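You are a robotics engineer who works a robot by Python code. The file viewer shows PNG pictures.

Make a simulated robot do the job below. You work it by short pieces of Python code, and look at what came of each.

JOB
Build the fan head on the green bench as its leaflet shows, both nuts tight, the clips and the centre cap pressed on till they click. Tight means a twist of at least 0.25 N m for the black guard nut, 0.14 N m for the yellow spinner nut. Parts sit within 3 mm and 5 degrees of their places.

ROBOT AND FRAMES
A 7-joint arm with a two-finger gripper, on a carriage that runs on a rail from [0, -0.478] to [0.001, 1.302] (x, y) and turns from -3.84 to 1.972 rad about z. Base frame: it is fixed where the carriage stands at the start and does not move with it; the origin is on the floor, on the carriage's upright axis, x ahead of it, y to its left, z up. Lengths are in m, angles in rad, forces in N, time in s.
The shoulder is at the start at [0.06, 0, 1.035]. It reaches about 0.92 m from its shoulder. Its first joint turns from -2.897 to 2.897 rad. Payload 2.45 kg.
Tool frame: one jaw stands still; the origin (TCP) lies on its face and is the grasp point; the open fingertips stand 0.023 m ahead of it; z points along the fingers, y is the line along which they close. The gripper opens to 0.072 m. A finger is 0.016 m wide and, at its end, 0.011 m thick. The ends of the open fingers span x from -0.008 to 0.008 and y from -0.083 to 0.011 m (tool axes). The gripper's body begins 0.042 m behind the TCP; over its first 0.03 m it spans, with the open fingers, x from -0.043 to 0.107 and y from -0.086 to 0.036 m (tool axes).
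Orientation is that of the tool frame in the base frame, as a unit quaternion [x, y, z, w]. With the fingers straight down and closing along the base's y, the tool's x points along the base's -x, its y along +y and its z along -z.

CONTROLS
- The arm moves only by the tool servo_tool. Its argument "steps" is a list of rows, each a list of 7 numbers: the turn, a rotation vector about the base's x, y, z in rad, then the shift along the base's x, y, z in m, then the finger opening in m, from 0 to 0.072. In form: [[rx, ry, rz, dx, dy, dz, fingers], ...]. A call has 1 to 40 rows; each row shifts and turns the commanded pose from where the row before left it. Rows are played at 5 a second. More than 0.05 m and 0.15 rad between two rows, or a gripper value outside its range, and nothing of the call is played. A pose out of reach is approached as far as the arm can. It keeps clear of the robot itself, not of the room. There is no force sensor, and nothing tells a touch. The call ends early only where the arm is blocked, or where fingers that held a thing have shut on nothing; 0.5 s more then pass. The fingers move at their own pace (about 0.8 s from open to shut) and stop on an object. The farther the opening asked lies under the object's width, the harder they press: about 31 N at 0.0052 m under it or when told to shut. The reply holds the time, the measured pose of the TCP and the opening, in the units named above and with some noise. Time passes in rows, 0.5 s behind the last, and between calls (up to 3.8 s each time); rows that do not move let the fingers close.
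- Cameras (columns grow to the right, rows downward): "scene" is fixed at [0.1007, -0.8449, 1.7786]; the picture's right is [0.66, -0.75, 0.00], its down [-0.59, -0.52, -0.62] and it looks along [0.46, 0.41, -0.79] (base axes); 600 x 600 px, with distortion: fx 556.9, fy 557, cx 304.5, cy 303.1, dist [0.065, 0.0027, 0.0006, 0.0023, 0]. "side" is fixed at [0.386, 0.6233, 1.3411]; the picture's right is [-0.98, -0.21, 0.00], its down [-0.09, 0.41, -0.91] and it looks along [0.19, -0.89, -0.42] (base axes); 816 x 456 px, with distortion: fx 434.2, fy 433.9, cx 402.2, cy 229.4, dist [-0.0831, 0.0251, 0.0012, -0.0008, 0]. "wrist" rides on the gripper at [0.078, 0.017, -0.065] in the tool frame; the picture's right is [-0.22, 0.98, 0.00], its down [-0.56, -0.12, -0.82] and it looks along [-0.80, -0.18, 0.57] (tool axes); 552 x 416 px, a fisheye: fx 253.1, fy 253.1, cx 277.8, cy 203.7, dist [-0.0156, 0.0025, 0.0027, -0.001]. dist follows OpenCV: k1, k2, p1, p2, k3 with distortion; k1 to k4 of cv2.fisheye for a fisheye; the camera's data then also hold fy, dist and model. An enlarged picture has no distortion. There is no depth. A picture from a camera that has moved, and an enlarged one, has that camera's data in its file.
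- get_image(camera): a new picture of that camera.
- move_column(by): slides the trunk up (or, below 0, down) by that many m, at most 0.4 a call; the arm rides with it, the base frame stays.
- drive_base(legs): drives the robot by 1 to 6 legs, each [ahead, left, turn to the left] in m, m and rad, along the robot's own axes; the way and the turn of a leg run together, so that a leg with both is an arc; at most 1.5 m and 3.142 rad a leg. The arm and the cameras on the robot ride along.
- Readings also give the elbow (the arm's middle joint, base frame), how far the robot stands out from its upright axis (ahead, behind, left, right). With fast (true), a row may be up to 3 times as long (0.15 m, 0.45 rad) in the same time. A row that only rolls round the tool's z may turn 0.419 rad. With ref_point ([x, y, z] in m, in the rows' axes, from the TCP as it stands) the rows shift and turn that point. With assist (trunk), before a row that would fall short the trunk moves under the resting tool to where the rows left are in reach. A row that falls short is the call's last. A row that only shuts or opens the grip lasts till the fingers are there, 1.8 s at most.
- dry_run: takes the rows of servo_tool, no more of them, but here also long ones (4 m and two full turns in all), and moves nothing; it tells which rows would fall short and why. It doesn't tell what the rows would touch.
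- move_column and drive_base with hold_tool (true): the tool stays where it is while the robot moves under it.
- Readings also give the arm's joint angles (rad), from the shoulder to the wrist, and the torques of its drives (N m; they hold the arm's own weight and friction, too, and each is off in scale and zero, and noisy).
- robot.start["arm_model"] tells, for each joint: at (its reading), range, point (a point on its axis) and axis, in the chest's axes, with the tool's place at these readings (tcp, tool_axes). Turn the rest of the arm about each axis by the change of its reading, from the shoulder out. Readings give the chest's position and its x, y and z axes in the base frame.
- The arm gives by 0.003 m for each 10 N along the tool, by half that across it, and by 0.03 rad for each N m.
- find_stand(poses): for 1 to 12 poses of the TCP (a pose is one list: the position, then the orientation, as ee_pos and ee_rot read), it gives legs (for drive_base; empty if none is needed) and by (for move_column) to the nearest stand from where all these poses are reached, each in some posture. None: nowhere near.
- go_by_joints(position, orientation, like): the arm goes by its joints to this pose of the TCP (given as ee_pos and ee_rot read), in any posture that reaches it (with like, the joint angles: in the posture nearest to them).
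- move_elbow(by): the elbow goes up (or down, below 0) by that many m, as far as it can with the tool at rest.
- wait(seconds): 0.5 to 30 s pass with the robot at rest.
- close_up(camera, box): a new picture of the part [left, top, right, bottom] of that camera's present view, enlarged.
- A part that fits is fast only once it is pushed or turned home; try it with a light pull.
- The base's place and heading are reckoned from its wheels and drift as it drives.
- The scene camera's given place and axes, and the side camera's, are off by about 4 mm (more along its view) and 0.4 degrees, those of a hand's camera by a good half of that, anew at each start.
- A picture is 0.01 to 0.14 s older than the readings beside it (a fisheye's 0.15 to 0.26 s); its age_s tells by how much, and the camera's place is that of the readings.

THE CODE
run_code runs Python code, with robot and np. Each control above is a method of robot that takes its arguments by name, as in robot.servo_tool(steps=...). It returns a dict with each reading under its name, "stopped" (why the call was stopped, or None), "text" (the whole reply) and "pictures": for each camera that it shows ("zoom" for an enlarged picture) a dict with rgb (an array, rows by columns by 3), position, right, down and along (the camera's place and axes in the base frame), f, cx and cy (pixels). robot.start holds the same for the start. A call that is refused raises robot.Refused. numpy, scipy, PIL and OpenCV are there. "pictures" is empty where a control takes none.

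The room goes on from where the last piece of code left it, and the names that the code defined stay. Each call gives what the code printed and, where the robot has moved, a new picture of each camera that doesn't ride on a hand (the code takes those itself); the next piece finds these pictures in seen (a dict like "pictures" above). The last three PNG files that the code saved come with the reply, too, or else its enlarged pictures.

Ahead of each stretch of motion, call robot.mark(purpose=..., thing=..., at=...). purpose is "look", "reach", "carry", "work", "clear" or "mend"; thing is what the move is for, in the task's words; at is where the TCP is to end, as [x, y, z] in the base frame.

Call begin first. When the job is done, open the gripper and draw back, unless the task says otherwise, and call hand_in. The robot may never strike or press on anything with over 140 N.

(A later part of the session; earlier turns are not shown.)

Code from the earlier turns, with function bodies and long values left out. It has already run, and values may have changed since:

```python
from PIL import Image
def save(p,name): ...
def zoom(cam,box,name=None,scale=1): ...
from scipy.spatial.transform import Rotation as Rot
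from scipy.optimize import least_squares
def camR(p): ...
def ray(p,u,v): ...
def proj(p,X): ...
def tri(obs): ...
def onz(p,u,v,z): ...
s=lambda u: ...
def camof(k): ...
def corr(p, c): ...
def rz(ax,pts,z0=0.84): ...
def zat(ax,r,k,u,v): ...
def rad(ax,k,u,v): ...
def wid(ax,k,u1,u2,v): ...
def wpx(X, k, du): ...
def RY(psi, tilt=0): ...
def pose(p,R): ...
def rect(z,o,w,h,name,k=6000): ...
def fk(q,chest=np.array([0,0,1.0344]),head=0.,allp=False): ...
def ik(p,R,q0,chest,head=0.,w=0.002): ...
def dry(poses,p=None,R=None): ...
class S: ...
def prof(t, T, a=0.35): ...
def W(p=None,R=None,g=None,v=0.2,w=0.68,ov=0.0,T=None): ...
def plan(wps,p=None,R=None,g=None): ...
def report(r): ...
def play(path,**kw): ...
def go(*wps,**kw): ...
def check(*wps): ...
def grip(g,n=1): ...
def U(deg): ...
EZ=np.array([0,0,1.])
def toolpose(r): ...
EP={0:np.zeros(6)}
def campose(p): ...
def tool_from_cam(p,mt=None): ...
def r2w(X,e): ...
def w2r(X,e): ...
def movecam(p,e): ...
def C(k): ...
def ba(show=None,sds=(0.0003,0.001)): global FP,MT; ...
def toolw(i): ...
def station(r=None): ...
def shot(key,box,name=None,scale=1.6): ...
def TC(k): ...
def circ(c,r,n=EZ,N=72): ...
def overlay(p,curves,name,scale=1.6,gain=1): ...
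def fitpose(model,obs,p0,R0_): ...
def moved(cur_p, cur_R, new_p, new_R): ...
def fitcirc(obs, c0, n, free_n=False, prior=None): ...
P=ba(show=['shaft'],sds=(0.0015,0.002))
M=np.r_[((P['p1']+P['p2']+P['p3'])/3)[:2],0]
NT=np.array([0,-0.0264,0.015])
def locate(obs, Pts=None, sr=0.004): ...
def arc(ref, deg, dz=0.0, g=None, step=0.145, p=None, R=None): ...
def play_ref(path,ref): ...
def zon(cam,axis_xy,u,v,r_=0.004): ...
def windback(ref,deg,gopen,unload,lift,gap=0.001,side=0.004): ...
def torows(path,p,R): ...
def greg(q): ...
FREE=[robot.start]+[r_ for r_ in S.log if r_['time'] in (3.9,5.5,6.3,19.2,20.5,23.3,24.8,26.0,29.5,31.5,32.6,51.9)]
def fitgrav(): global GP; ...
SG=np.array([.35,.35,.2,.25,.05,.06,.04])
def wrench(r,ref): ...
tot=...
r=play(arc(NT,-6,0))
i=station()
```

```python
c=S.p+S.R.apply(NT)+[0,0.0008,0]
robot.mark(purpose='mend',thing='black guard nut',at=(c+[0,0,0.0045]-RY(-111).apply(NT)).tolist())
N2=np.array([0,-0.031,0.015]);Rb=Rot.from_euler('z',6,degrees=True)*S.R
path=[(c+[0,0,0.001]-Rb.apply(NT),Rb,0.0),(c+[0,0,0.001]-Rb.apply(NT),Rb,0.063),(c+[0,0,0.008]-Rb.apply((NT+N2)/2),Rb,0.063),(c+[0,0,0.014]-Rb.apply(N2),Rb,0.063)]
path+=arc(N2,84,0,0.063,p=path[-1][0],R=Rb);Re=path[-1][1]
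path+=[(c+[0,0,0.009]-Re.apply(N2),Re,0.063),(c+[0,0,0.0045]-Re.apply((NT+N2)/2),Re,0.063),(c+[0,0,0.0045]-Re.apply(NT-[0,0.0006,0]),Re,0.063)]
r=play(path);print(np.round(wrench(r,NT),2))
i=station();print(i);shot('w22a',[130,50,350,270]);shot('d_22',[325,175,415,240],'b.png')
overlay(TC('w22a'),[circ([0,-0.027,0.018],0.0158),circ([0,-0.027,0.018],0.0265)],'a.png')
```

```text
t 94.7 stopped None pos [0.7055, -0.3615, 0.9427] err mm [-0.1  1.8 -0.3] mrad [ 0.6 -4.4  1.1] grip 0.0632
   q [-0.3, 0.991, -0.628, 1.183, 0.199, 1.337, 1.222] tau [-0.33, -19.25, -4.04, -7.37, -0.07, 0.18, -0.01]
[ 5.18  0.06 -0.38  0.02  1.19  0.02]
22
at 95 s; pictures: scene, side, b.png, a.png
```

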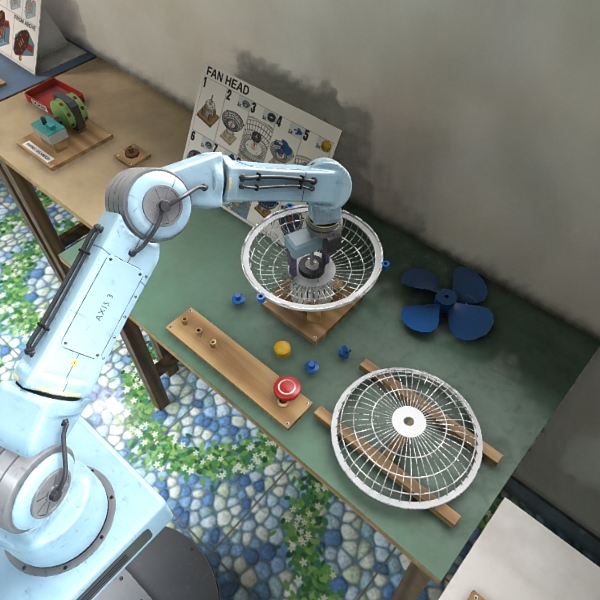

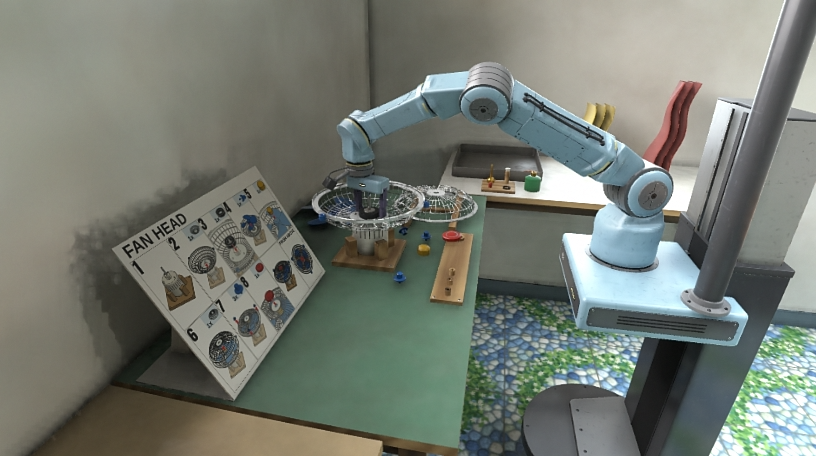

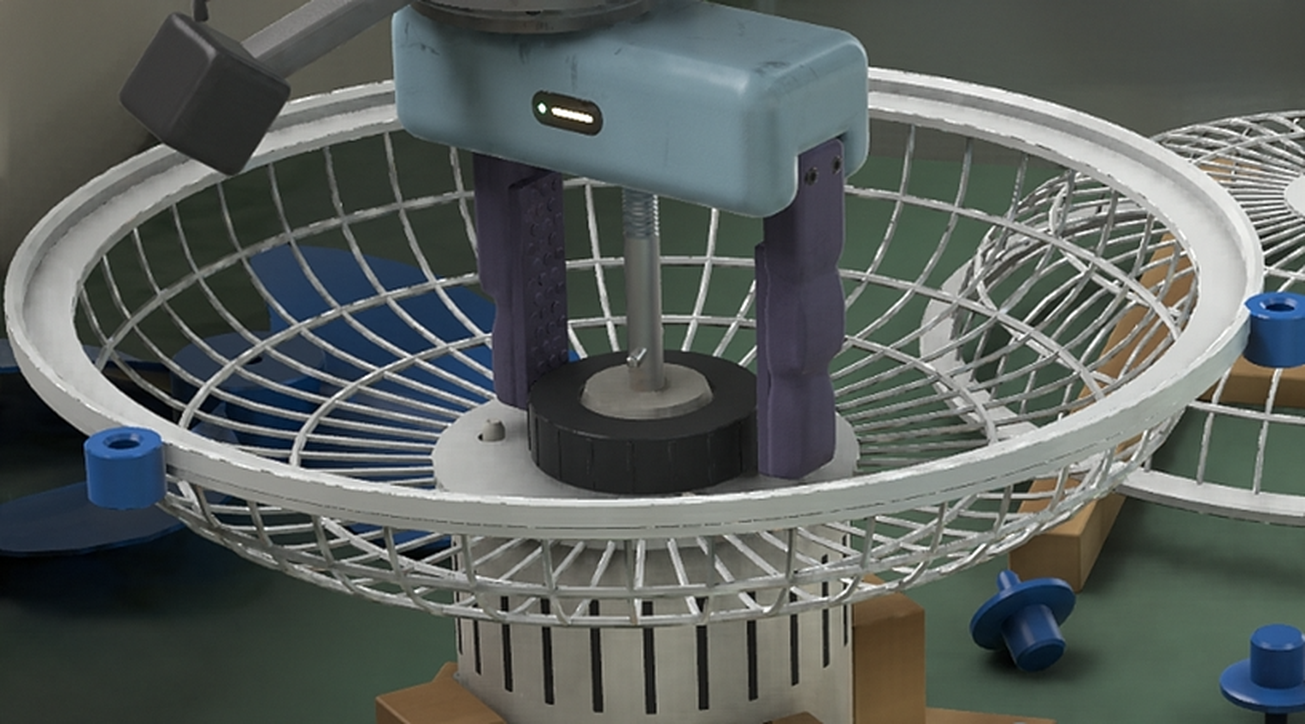

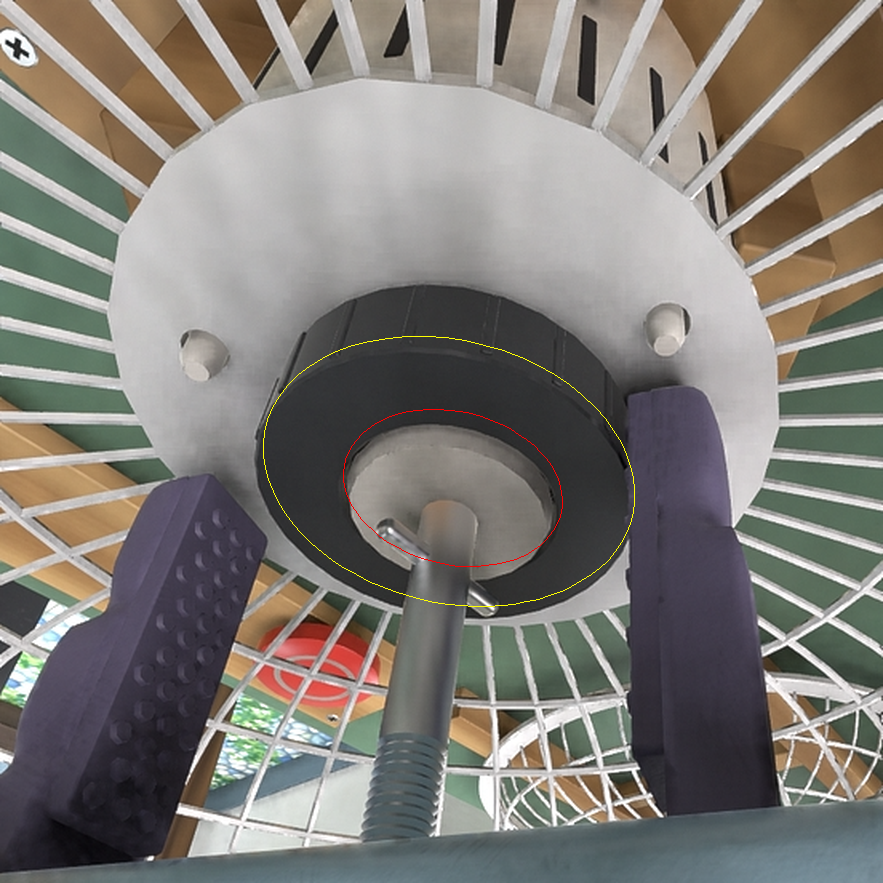

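```python
p1_=S.p+[-0.0003,0,0.0015]
r=play([(p1_,S.R,0.063),(p1_,S.R,0.0)]);print(np.round(wrench(r,NT),2))
shot('w22b',[130,50,350,270],'b.png')
tot=0
for j in range(6):
    r=play(arc(NT,-14,-0.0001));tot-=14
    w_=wrench(r,NT);print('   ',tot,np.round(w_,2))
    if r['stopped'] or r['joint torques'][6]+0.06>0.35 or w_[5]<-0.45: break
i=station();print(i);shot('w23a',[130,50,350,270],'a.png')
```

```text
t 96.2 stopped None pos [0.7045, -0.362, 0.9433] err mm [-0.8  1.3 -1.2] mrad [-1.  -5.6  3.9] grip 0.0517
   q [-0.302, 0.988, -0.628, 1.187, 0.197, 1.337, 1.222] tau [-0.44, -20.74, -4.42, -8.11, 0.01, -0.08, -0.02]
[ 4.8   0.19  1.47 -0.05  0.71  0.02]
t 97.3 stopped None pos [0.7008, -0.3668, 0.9436] err mm [-1.5  2.2 -0.8] mrad [-0.9 -2.7 -1.3] grip 0.0517
   q [-0.325, 0.998, -0.693, 1.204, 0.248, 1.351, 1.419] tau [0.61, -20.79, -4.54, -7.06, 0.01, 0.37, -0.11]
    -14 [ 2.38 -0.94  1.73  0.41  0.79  0.09]
t 98.4 stopped None pos [0.6973, -0.3721, 0.9442] err mm [-0.7  1.7 -0.1] mrad [-0.5 -4.4 -0.6] grip 0.0517
   q [-0.358, 1.014, -0.777, 1.229, 0.319, 1.372, 1.597] tau [1.04, -21.05, -6.47, -7.15, -0.22, 0.16, -0.02]
    -28 [ 3.4  -2.24  3.37  0.24  0.93  0.  ]
t 99.5 stopped None pos [0.6926, -0.3749, 0.9434] err mm [-0.   2.5 -0.8] mrad [-0.5 -6.3 11.4] grip 0.0517
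   q [-0.384, 1.025, -0.838, 1.258, 0.37, 1.382, 1.782] tau [1.96, -21.11, -7.55, -7.08, -0.33, 0.21, 0.33]
    -42 [ 5.41 -3.08  4.45  0.11  1.45 -0.29]
23
at 100 s; pictures: scene, side, b.png, a.png
```

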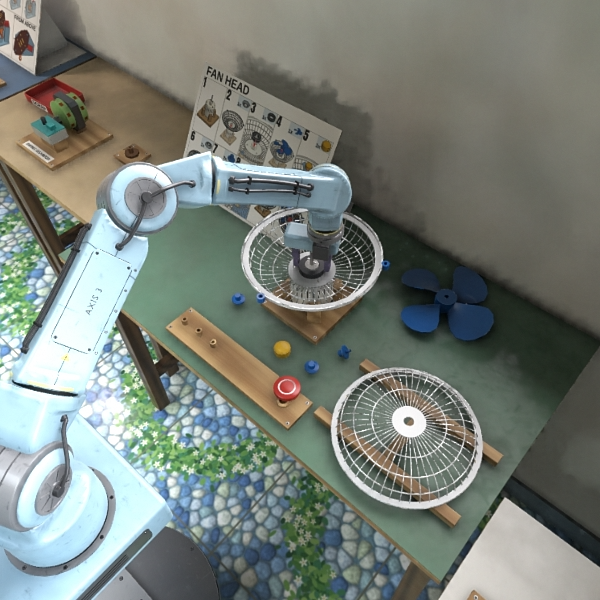

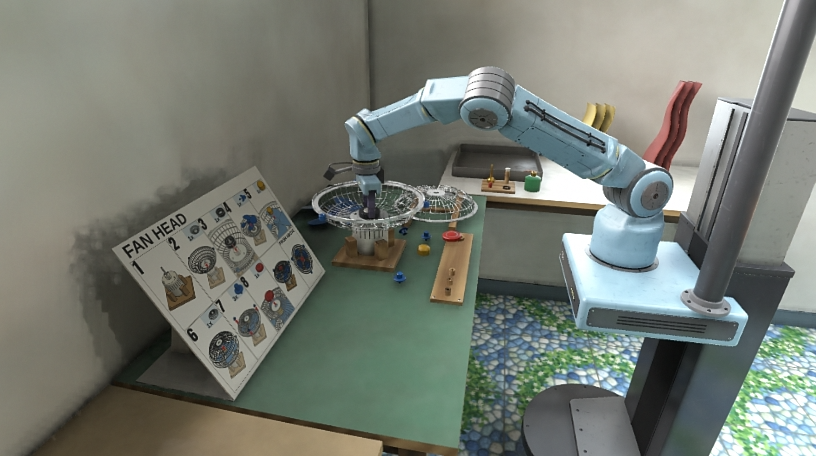

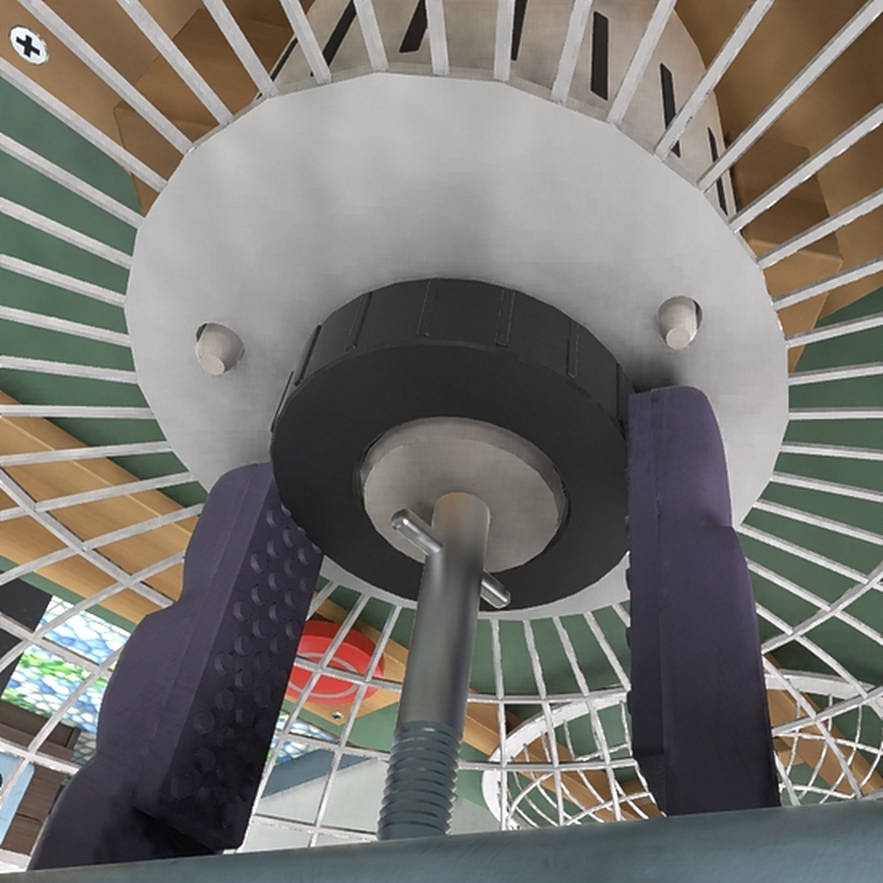

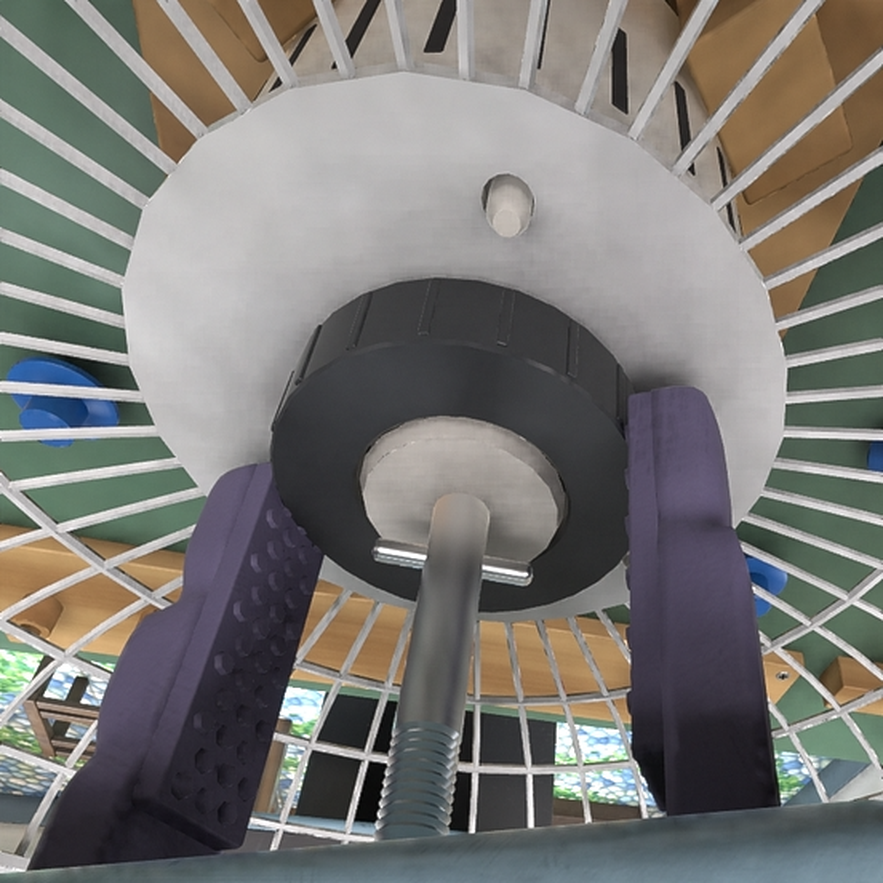

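```python
for j in range(4):
    r=play(arc(NT,-6,-0.0001));tot-=6
    w_=wrench(r,NT);print('   ',tot,np.round(w_,2))
    if r['stopped'] or (r['joint torques'][6]+0.06>0.55 and w_[5]<-0.5): break
i=station();print(i);shot('w24a',[130,50,350,270],'a.png');shot('d_24',[325,175,415,240],'b.png')
```

```text
t 100.2 stopped None pos [0.6897, -0.3775, 0.9449] err mm [-0.4  1.   0.8] mrad [-0.5 -8.2 25.9] grip 0.0517
   q [-0.394, 1.028, -0.862, 1.271, 0.389, 1.389, 1.855] tau [1.12, -20.84, -7.29, -5.28, 0.02, 1.14, 0.62]
    -48 [-1.82 -1.64  4.34  0.46  0.7  -0.73]
24
at 100 s; pictures: scene, side, a.png, b.png
```

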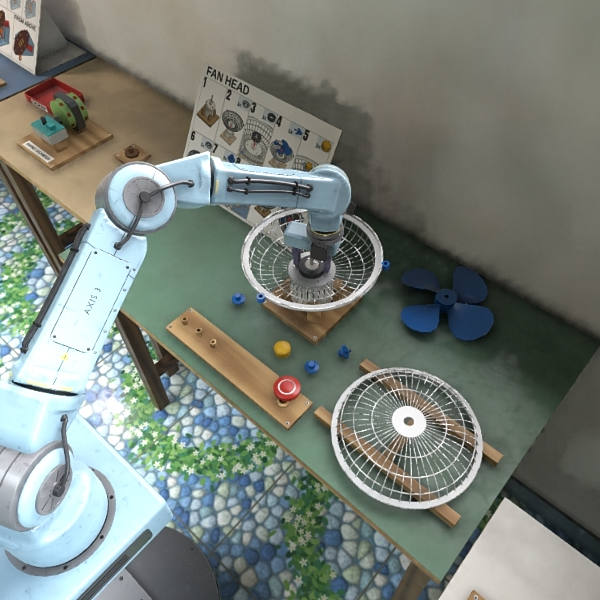

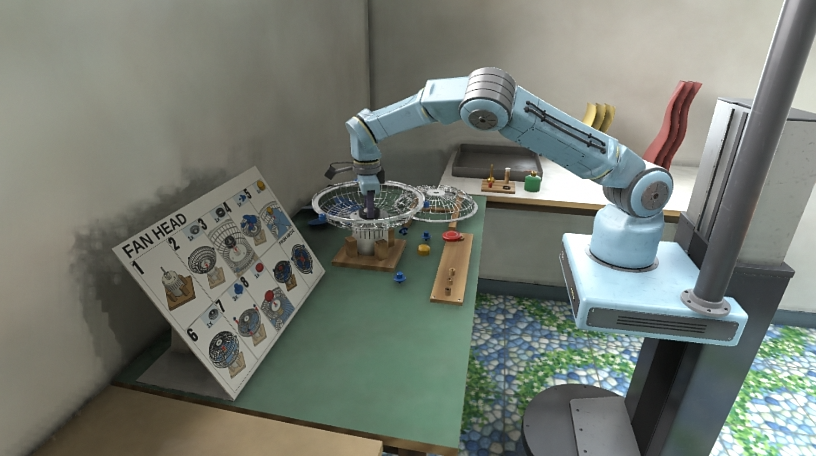

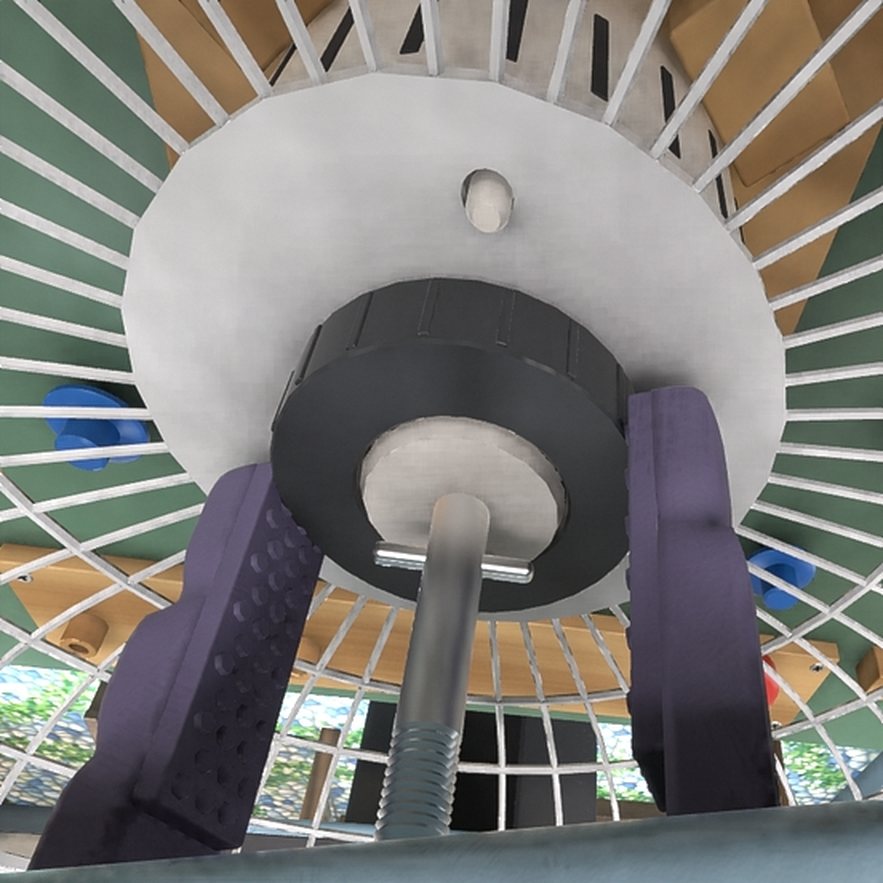

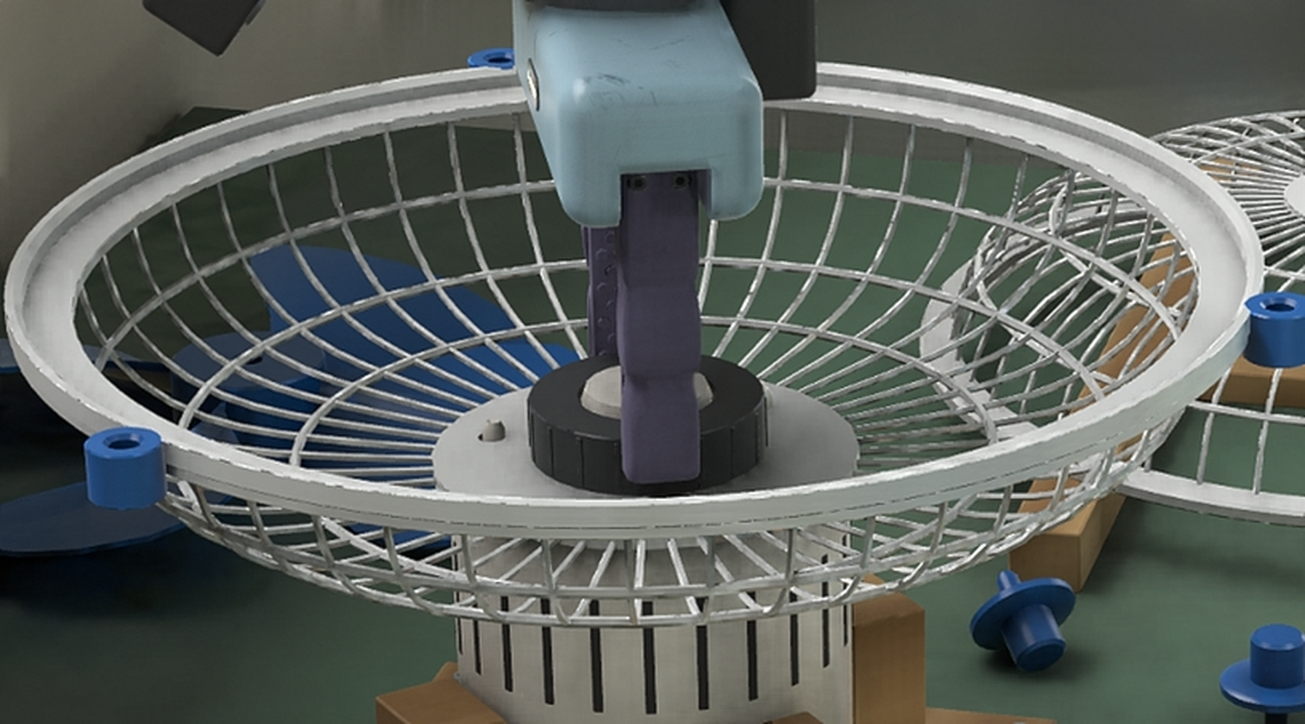

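```python
BV={270:[(558,472),(785,505),(864,532),(909,587),(912,660),(879,733),(815,793),(735,827),(638,837),(554,807),(506,746)],
180:[(414,490),(397,650),(378,716),(318,755),(235,760),(155,733),(85,693),(37,631),(30,578),(62,520),(140,501)],
0:[None,(537,200),(552,145),(603,126),(670,140),(745,185),(803,240),(847,313),(857,388),(825,453),(753,480)],
90:[(375,377),(160,324),(84,308),(41,272),(39,233),(72,186),(127,157),(197,146),(280,157),(349,195),(391,256)]}
H=P['hub'];BL=[]
for j in range(11):
    def res(x): return np.concatenate([proj(C('s_bl'),H+x[0]*U(x[1]+a)+x[2]*EZ)[0]-s(np.array(BV[a][j],float)) for a in BV if BV[a][j]])
    o=least_squares(res,[0.08,0,-0.01]);BL.append(o.x);print(j,o.x,np.abs(o.fun).max().round(1))
BL=np.array(BL)
a_=onz(C('s_motor'),s(441),s(194),0.935);b_=onz(C('s_motor'),s(516),s(242),0.935);print(a_-M,b_-M)
# leaflet top view, with this outline laid over it
im0=Image.open('a.png')
z=zoom('wrist',[130,50,350,270])
print(H,S.p)
```

```text
0 [ 0.0231  4.2858 -0.0025] 0.8
1 [ 0.0703 19.6034  0.0009] 3.9
2 [ 0.0881 19.8124 -0.0002] 1.6
3 [ 0.101  14.3819 -0.0029] 2.1
4 [ 0.1081  6.2068 -0.0073] 2.8
5 [ 0.1111 -3.7257 -0.0109] 2.8
6 [  0.1114 -13.5994  -0.0153] 2.0
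7 [  0.1085 -23.8691  -0.0187] 1.9
8 [  0.1013 -33.7447  -0.023 ] 3.4
9 [  0.0888 -42.478   -0.0253] 1.6
10 [  0.0704 -46.6537  -0.0268] 2.2
[0.0009 0.0108 0.935 ] [ 0.001  -0.0099  0.935 ]
[ 0.8631 -0.5746  0.8296] [ 0.6901 -0.3785  0.9441]
at 100 s; pictures: 218_zoom.png
```

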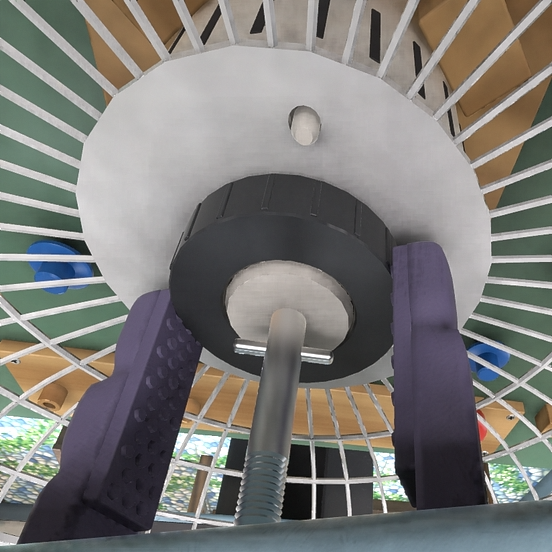

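```python
def RT(u_deg,t_deg):
    # tool leaning by t toward heading u, hand camera on the upper side
    u=U(u_deg);t=np.radians(t_deg);x=np.cos(t)*u+np.sin(t)*EZ;z=np.sin(t)*u-np.cos(t)*EZ
    return Rot.from_matrix(np.c_[x,np.cross(z,x),z])
def drive(dy,**kw):
    c0=np.array(S.last['chest position']);R0_=Rot.from_matrix(np.array(S.last['chest axes']).T)
    r=robot.drive_base(legs=[[0,dy,0]],**kw)
    c1=np.array(r['chest position']);R1_=Rot.from_matrix(np.array(r['chest axes']).T);D=Rot.from_rotvec([0,0,(R1_*R0_.inv()).as_rotvec()[2]]);c1[2]=c0[2]
    if not kw.get('hold_tool'): S.p=c1+D.apply(S.p-c0);S.R=D*S.R
    report(r);print('   chest',r['chest position'],r['chest axes'][0],r['robot x, y, heading']);return r
yv=S.R.apply([0,1,0]);pa=S.p+yv*0.004+[0,0,0.085]
robot.mark(purpose='clear',thing='black guard nut',at=pa.tolist())
r=play([(S.p,S.R,0.062)]+plan([W(S.p+yv*0.004,T=0.4),W(pa,v=0.18,ov=0.25)],g=0.062))
Rb=RT(30,47);CORN=np.array([-0.008,0,0.0236])
HT=CORN+Rb.inv().apply([0,0,0.0085])+[0,-0.0235,0]   # hub top centre in the tool frame at the grip
OFF=np.array([-0.002,0.003,0.0])
pb=H-Rb.apply(HT)-OFF
robot.mark(purpose='reach',thing='blade',at=pb.tolist())
r=drive(-0.108)
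path=check(W(pb+[0,0,0.16],Rb,0.053,v=0.2),W(pb+[0,0,0.035],v=0.13,ov=0.6))
q=np.array(r['joint angles']);ch=np.array(r['chest position'])
for a,b,g_ in path:
    q,e=ik(a,b,q,ch);pts=fk(q,ch,allp=True)[2];print(np.round(a,3),np.round(q,2),round(e,4),'wrist',np.round(pts[5],3))
```

```text
t 103.0 stopped None pos [0.6912, -0.3807, 1.0294] err mm [-0.4  1.6  0.3] mrad [-0.5 -8.2 -0.4] grip 0.0619
   q [-0.377, 0.937, -0.894, 1.157, 0.23, 1.599, 1.861] tau [-0.83, -18.66, -4.99, -6.47, 0.11, -0.02, -0.09]
t 104.4 stopped None pos [0.6908, -0.4863, 1.0301] err mm [-1.7  0.1  1. ] mrad [ 0.7 -3.9  1.2] grip 0.0619
   q [-0.377, 0.937, -0.894, 1.157, 0.23, 1.599, 1.861] tau [-0.04, -18.27, -5.36, -6.52, 0.06, 0.05, -0.06]
   chest [0.0005, -0.4716, 1.0361] [1.0, 0.0086, 0.0] [-0.003, -0.4749, 0.01]
14 rows: every row is in reach
[ 0.695 -0.488  1.029] [-0.37  0.94 -0.89  1.15  0.24  1.6   1.86] 0.0 wrist [ 0.693 -0.489  1.21 ]
[ 0.709 -0.498  1.027] [-0.34  0.95 -0.87  1.13  0.3   1.54  1.84] 0.0 wrist [ 0.696 -0.504  1.208]
[ 0.735 -0.515  1.023] [-0.27  0.97 -0.83  1.09  0.42  1.45  1.8 ] 0.0 wrist [ 0.703 -0.531  1.201]
[ 0.763 -0.534  1.019] [-0.19  0.99 -0.77  1.03  0.55  1.37  1.75] 0.0 wrist [ 0.71  -0.561  1.19 ]
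[ 0.791 -0.553  1.014] [-0.1   1.03 -0.71  0.96  0.68  1.3   1.69] 0.0 wrist [ 0.719 -0.591  1.177]
[ 0.82  -0.572  1.01 ] [-0.01  1.08 -0.64  0.85  0.8   1.24  1.63] 0.0 wrist [ 0.73  -0.621  1.16 ]
[ 0.846 -0.59   1.005] [ 0.08  1.15 -0.58  0.71  0.89  1.21  1.59] 0.0 wrist [ 0.742 -0.649  1.141]
[ 0.863 -0.601  0.991] [ 0.14  1.23 -0.54  0.59  0.95  1.19  1.57] 0.0 wrist [ 0.75  -0.666  1.118]
[ 0.867 -0.604  0.968] [ 0.15  1.26 -0.51  0.59  0.99  1.15  1.54] 0.0 wrist [ 0.752 -0.67   1.092]
[ 0.867 -0.604  0.943] [ 0.15  1.29 -0.49  0.61  1.01  1.12  1.5 ] 0.0 wrist [ 0.752 -0.67   1.066]
[ 0.867 -0.604  0.917] [ 0.16  1.32 -0.47  0.62  1.04  1.08  1.48] 0.0 wrist [ 0.752 -0.67   1.041]
[ 0.867 -0.604  0.893] [ 0.16  1.35 -0.46  0.61  1.06  1.05  1.46] 0.0 wrist [ 0.752 -0.67   1.017]
[ 0.867 -0.604  0.88 ] [ 0.16  1.37 -0.45  0.61  1.07  1.04  1.45] 0.0 wrist [ 0.752 -0.67   1.004]
[ 0.867 -0.604  0.878] [ 0.16  1.38 -0.45  0.61  1.07  1.04  1.45] 0.0 wrist [ 0.752 -0.67   1.002]
at 104 s; pictures: scene, side
```

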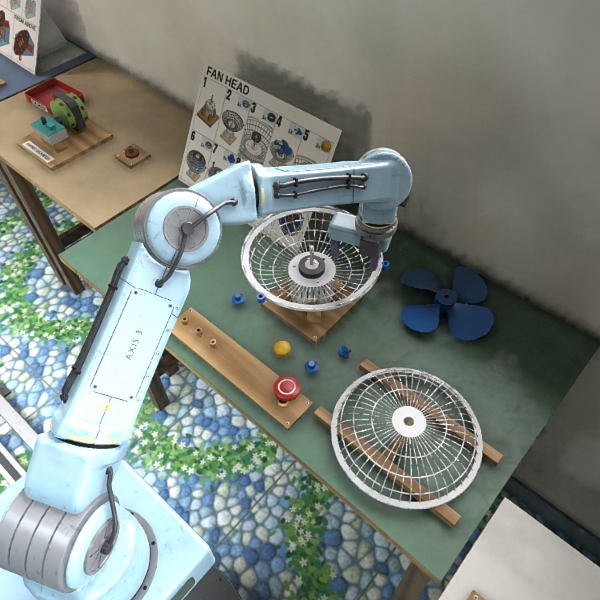

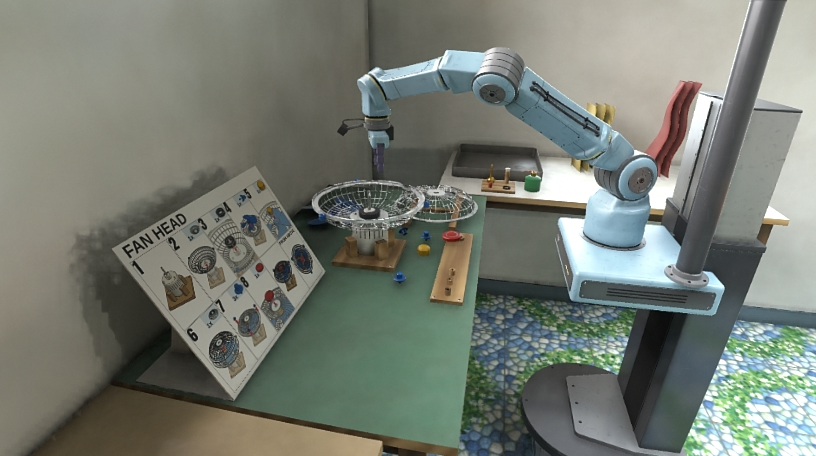

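```python
r=play(path)
EP[2]=EP[1].copy()
i=station();print(i);shot('w25a',[130,30,350,250]);shot('s_25',[398,240,498,340],'b.png');shot('d_25',[285,165,405,245],'c.png')
overlay(TC('w25a'),[circ(HT+Rb.inv().apply([0,0,-0.035]),0.022,Rb.inv().apply(EZ))],'a.png',gain=1.3)
```

```text
t 107.5 stopped None pos [0.8648, -0.6016, 0.8793] err mm [-1.9  2.3  1.3] mrad [ 2.2 -5.5 -2.8] grip 0.053
   q [0.175, 1.354, -0.41, 0.641, 1.061, 1.012, 1.433] tau [-0.55, -22.62, -1.39, -8.26, 0.65, 0.23, 0.05]
25
at 108 s; pictures: scene, side, b.png, c.png, a.png
```

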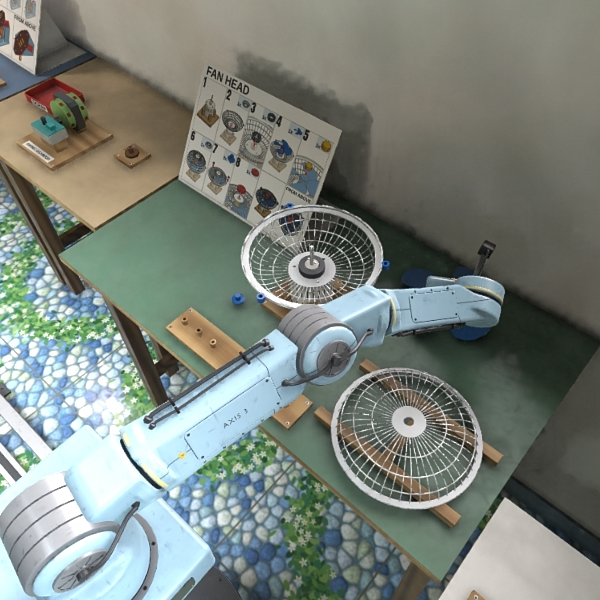

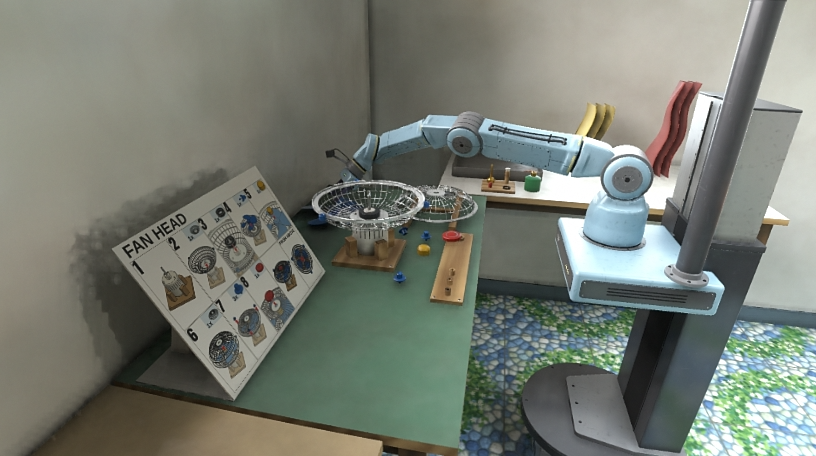

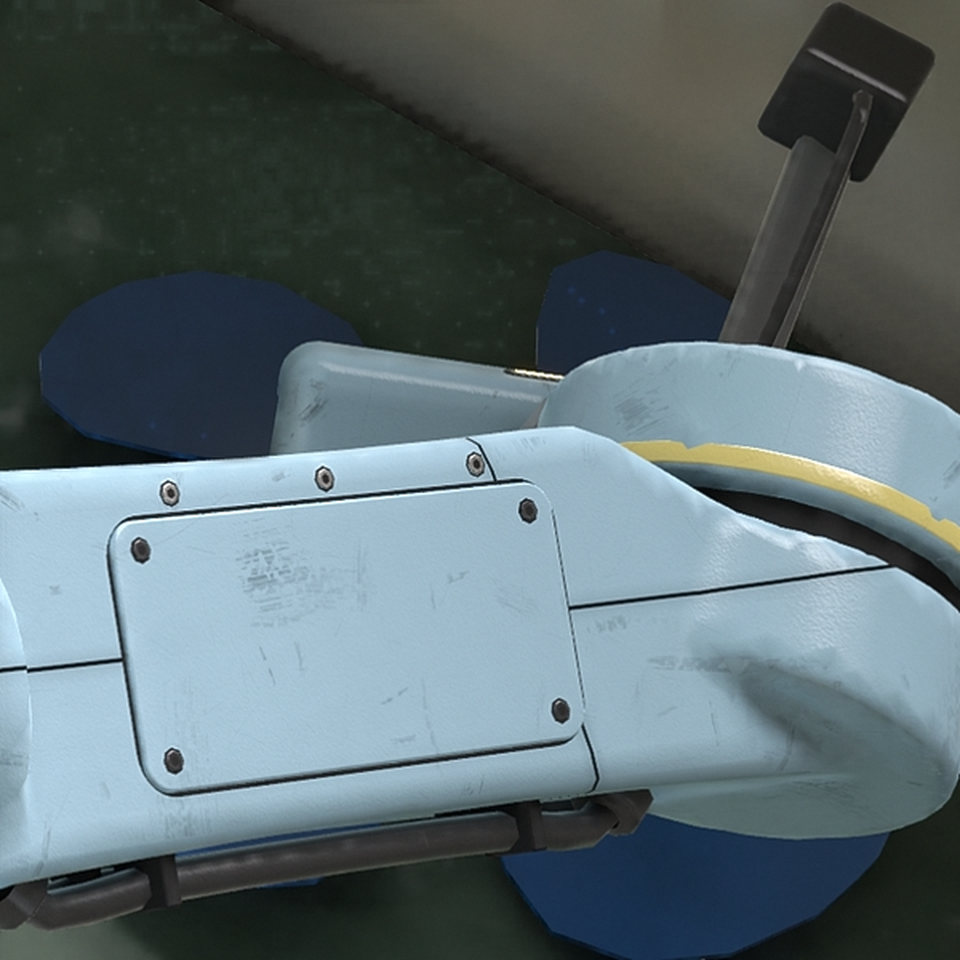

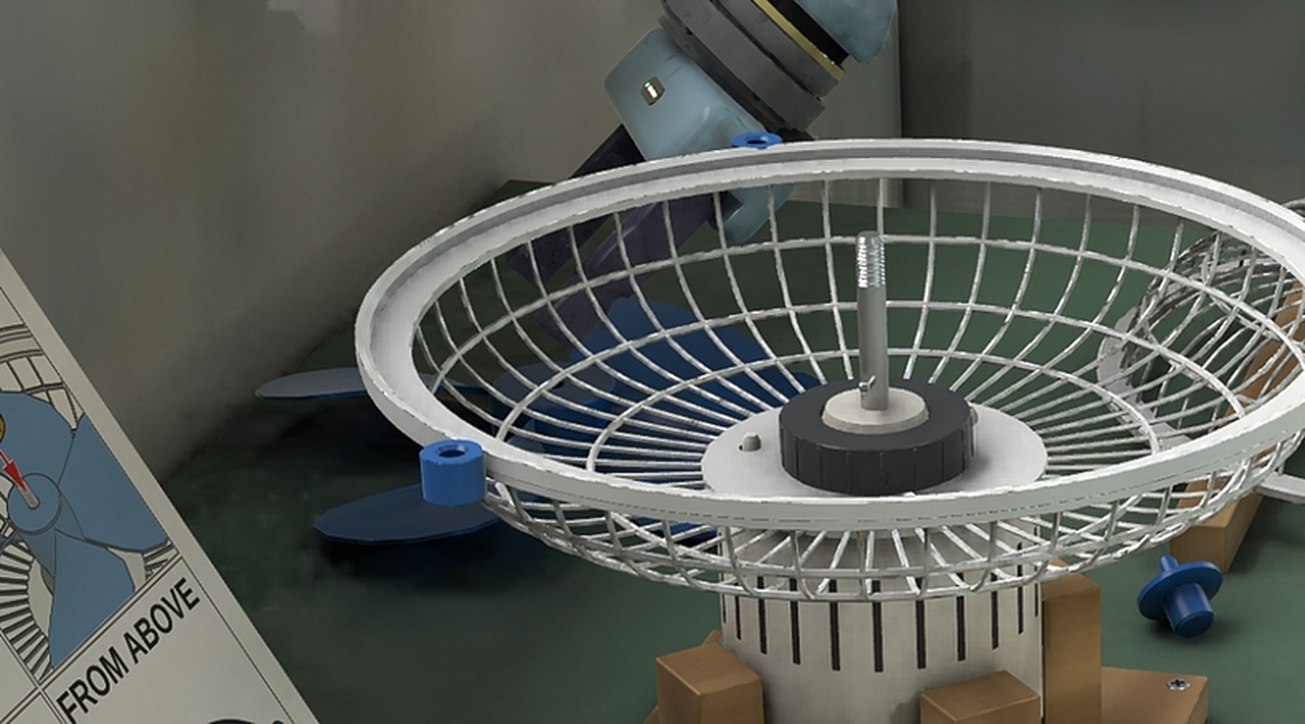

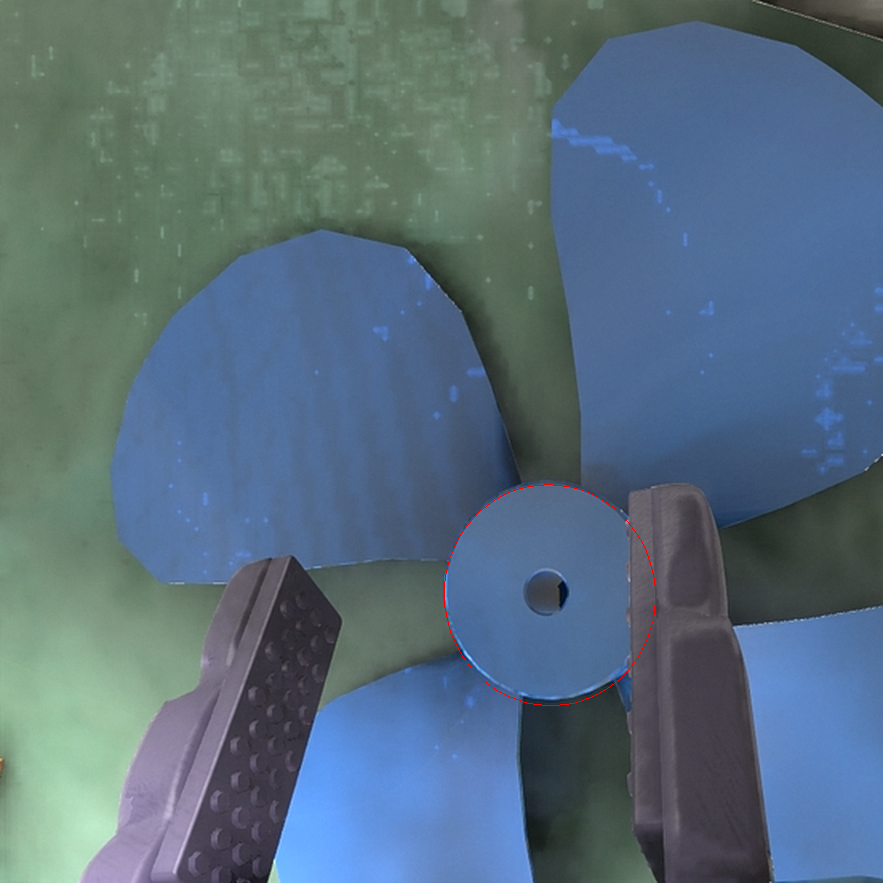

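```python
shot('w25b',[235,135,295,195]);overlay(TC('w25b'),[],'a.png',gain=2.0)
BP={'hub':H}
for a in [0,90,180,270]:
    for j in range(11): BP['b%d_%d'%(a,j)]=H+BL[j,0]*U(BL[j,1]+a)+BL[j,2]*EZ
tp,tR=locate({'w25a':{'hub':(546.5,592),'b0_2':(553,106),'b0_3':(607,40),'b0_4':(695,21),'b0_5':(795,45),'b90_2':(163,583),'b90_3':(119,541),'b90_4':(110,471),'b90_7':(239,257),'b90_8':(321,229),'b90_9':(407,247),'b90_10':(461,309)}},BP)
print(tp-S.p,(tR*S.R.inv()).as_rotvec(),'move',tR.apply(tR.inv().apply(H-tp)-HT))
```

```text
locate res [ 0.7 -1.  -1.1  2.2 -0.5 -0.5  0.1  0.3  1.8  0.2 -1.3  0.8  0.2 -0.3  1.9  0.5 -0.3 -1.   0.8  0.7 -2.7 -2.8  0.5  0.6  0.6 -1.1 -0.3]
[-0.0038  0.0022  0.0003] [ 0.0046 -0.0098 -0.0041] move [ 0.0016  0.0008 -0.0354]
at 108 s; pictures: a.png
```

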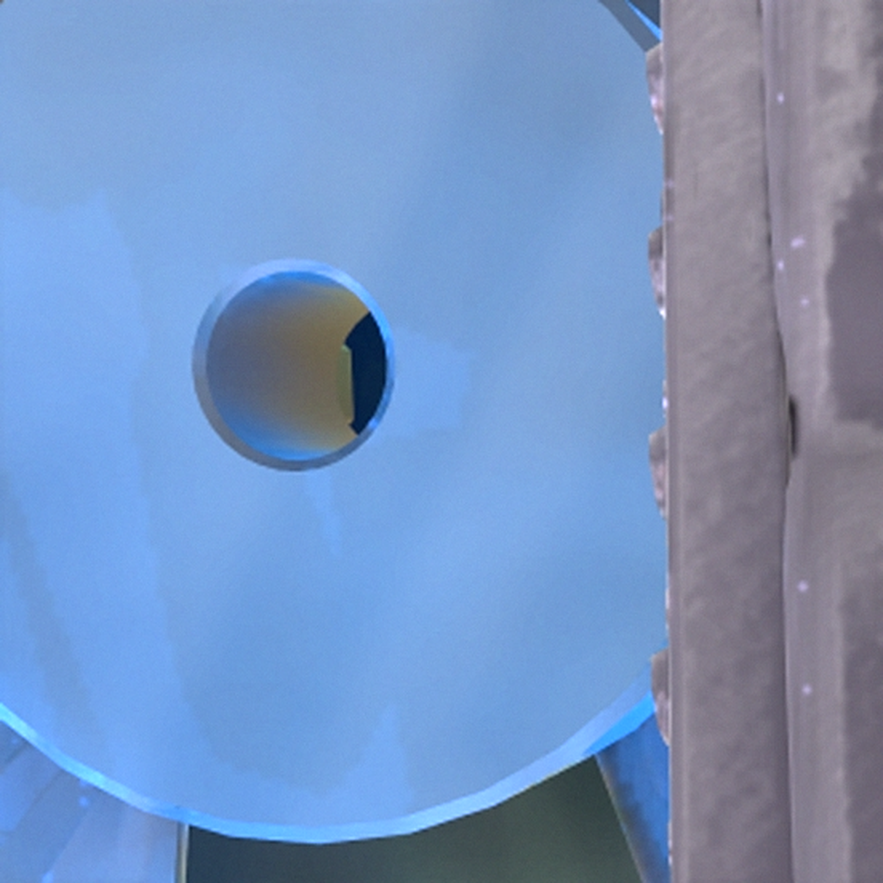

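```python
def WC(k,tp,tR):
    q=TC(k);q=dict(q);q['position']=tp+tR.apply(q['position']);q['right'],q['down'],q['along']=(tR.as_matrix()@camR(q)).T;return q
cw=WC('w25b',tp,tR);a_=onz(cw,s(350),s(347),0.7985);b_=onz(cw,s(354),s(423),0.7985);h_=onz(cw,s(294),s(365),H[2])
print(a_-h_,b_-h_,np.degrees(np.arctan2(*(a_-b_)[[1,0]])),np.degrees(np.arctan2(*((a_+b_)/2-h_)[[1,0]])))
p1_=S.p+[0.0014,0.0008,-0.0354]
r=go(W(p1_,v=0.045))
i=station();print(i);shot('w26a',[130,30,350,250]);shot('d_26',[285,165,405,245],'c.png')
overlay(TC('w26a'),[circ(HT,0.022,Rb.inv().apply(EZ))],'a.png',gain=1.3);print(wrench(r,HT))
```

```text
[ 0.0001  0.0055 -0.0311] [-0.0037  0.0038 -0.0311] 23.623111216364602 110.77718069590107
t 109.3 stopped None pos [0.8671, -0.6017, 0.843] err mm [-1.   1.4  0.4] mrad [ 2.2 -5.5 -2.8] grip 0.053
   q [0.185, 1.422, -0.393, 0.588, 1.075, 0.981, 1.431] tau [0.35, -22.53, -1.32, -8.63, 0.58, 0.21, 0.12]
26
[14.6945 -5.1245 -3.2921  0.7749  2.1256  1.968 ]
at 109 s; pictures: scene, side, c.png, a.png
```

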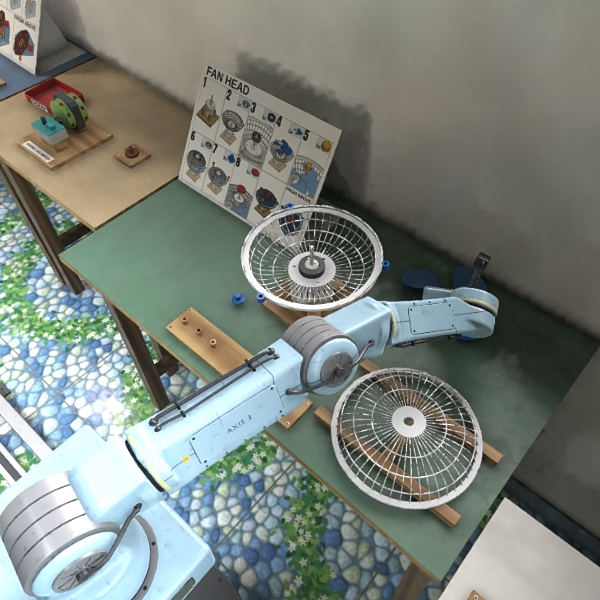

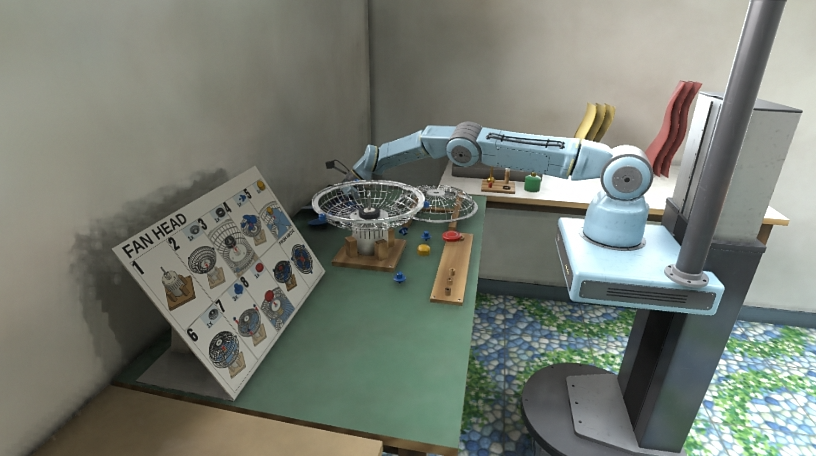

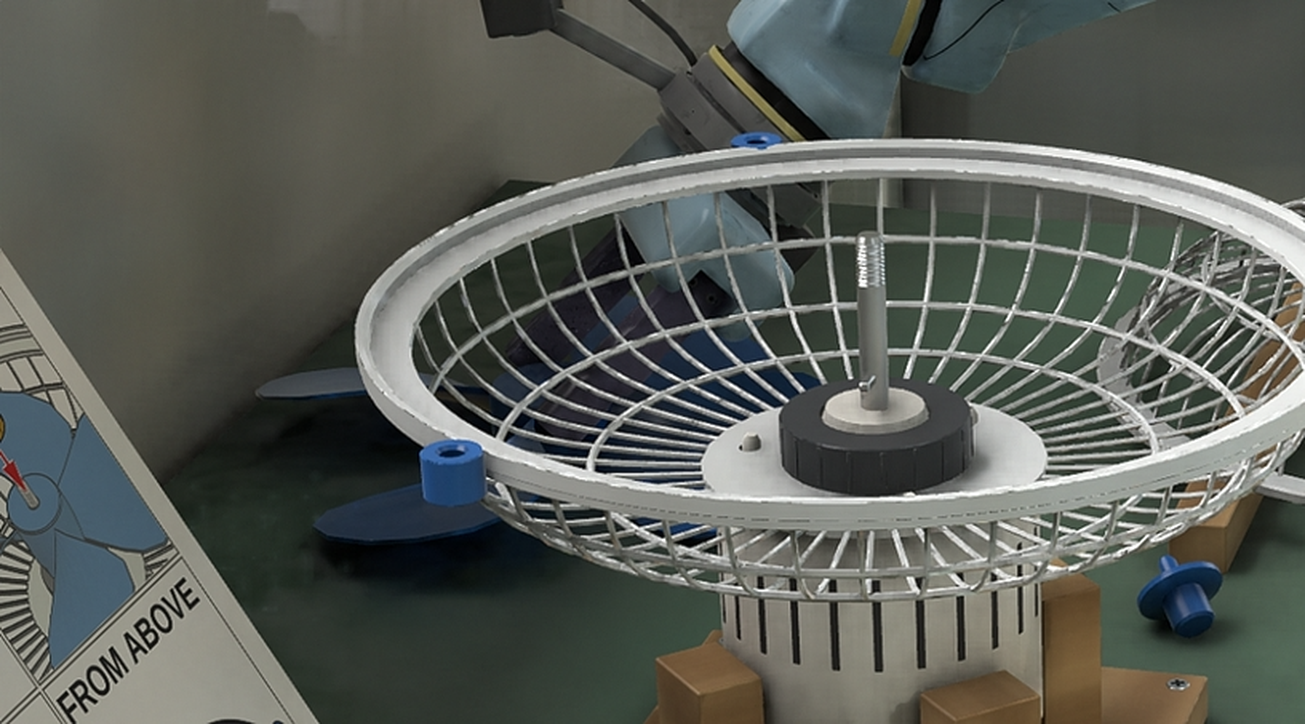

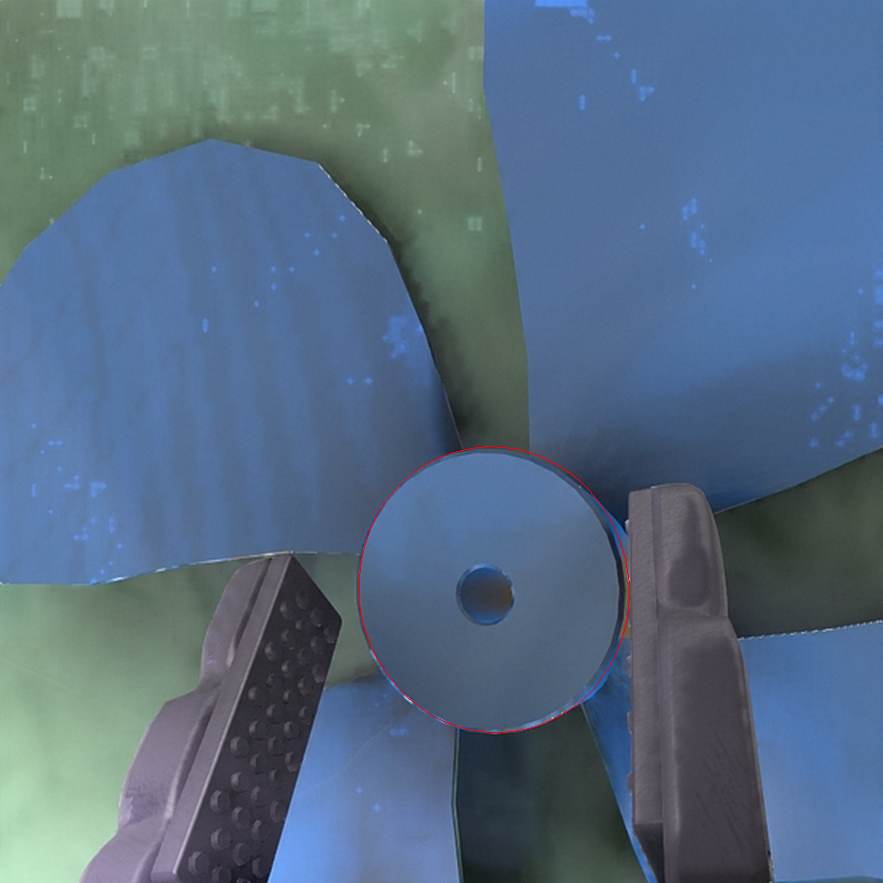

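```python
FREE+=S.log[-4:]
r=play([(S.p-S.R.apply([0,0.001,0]),S.R,0.05),(S.p-S.R.apply([0,0.001,0]),S.R,0.0)])
HT=HT+[0,0.0018,0]
Rp=Rot.from_euler('z',-69,degrees=True)*Rb
robot.mark(purpose='carry',thing='blade',at=(M+[0,0,0.963]-Rp.apply(HT)-OFF).tolist())
r=play(check(W(S.p+[0,0,0.03],v=0.06),W(S.p+[-0.012,-0.005,0.205],v=0.16,ov=0.5)))
i=station();print(i);shot('w27a',[130,30,350,250]);shot('d_27',[265,105,405,195],'c.png')
overlay(TC('w27a'),[circ(HT,0.022,Rb.inv().apply(EZ))],'a.png',gain=1.3)
```

```text
t 110.3 stopped None pos [0.867, -0.6017, 0.8428] err mm [-0.6  0.5  0.2] mrad [ 3.  -5.3 -4.5] grip 0.0424
   q [0.185, 1.422, -0.391, 0.59, 1.075, 0.981, 1.429] tau [-0.14, -22.79, -1.52, -8.38, 0.58, 0.21, 0.06]
11 rows: every row is in reach
t 113.0 stopped None pos [0.8531, -0.6067, 1.0484] err mm [-2.5  0.5  0.8] mrad [ 2.2 -5.5 -2.8] grip 0.0424
   q [0.159, 1.145, -0.527, 0.611, 0.906, 1.243, 1.578] tau [-0.34, -22.29, -1.63, -8.64, 0.85, 0.02, 0.04]
27
at 113 s; pictures: scene, side, c.png, a.png
```

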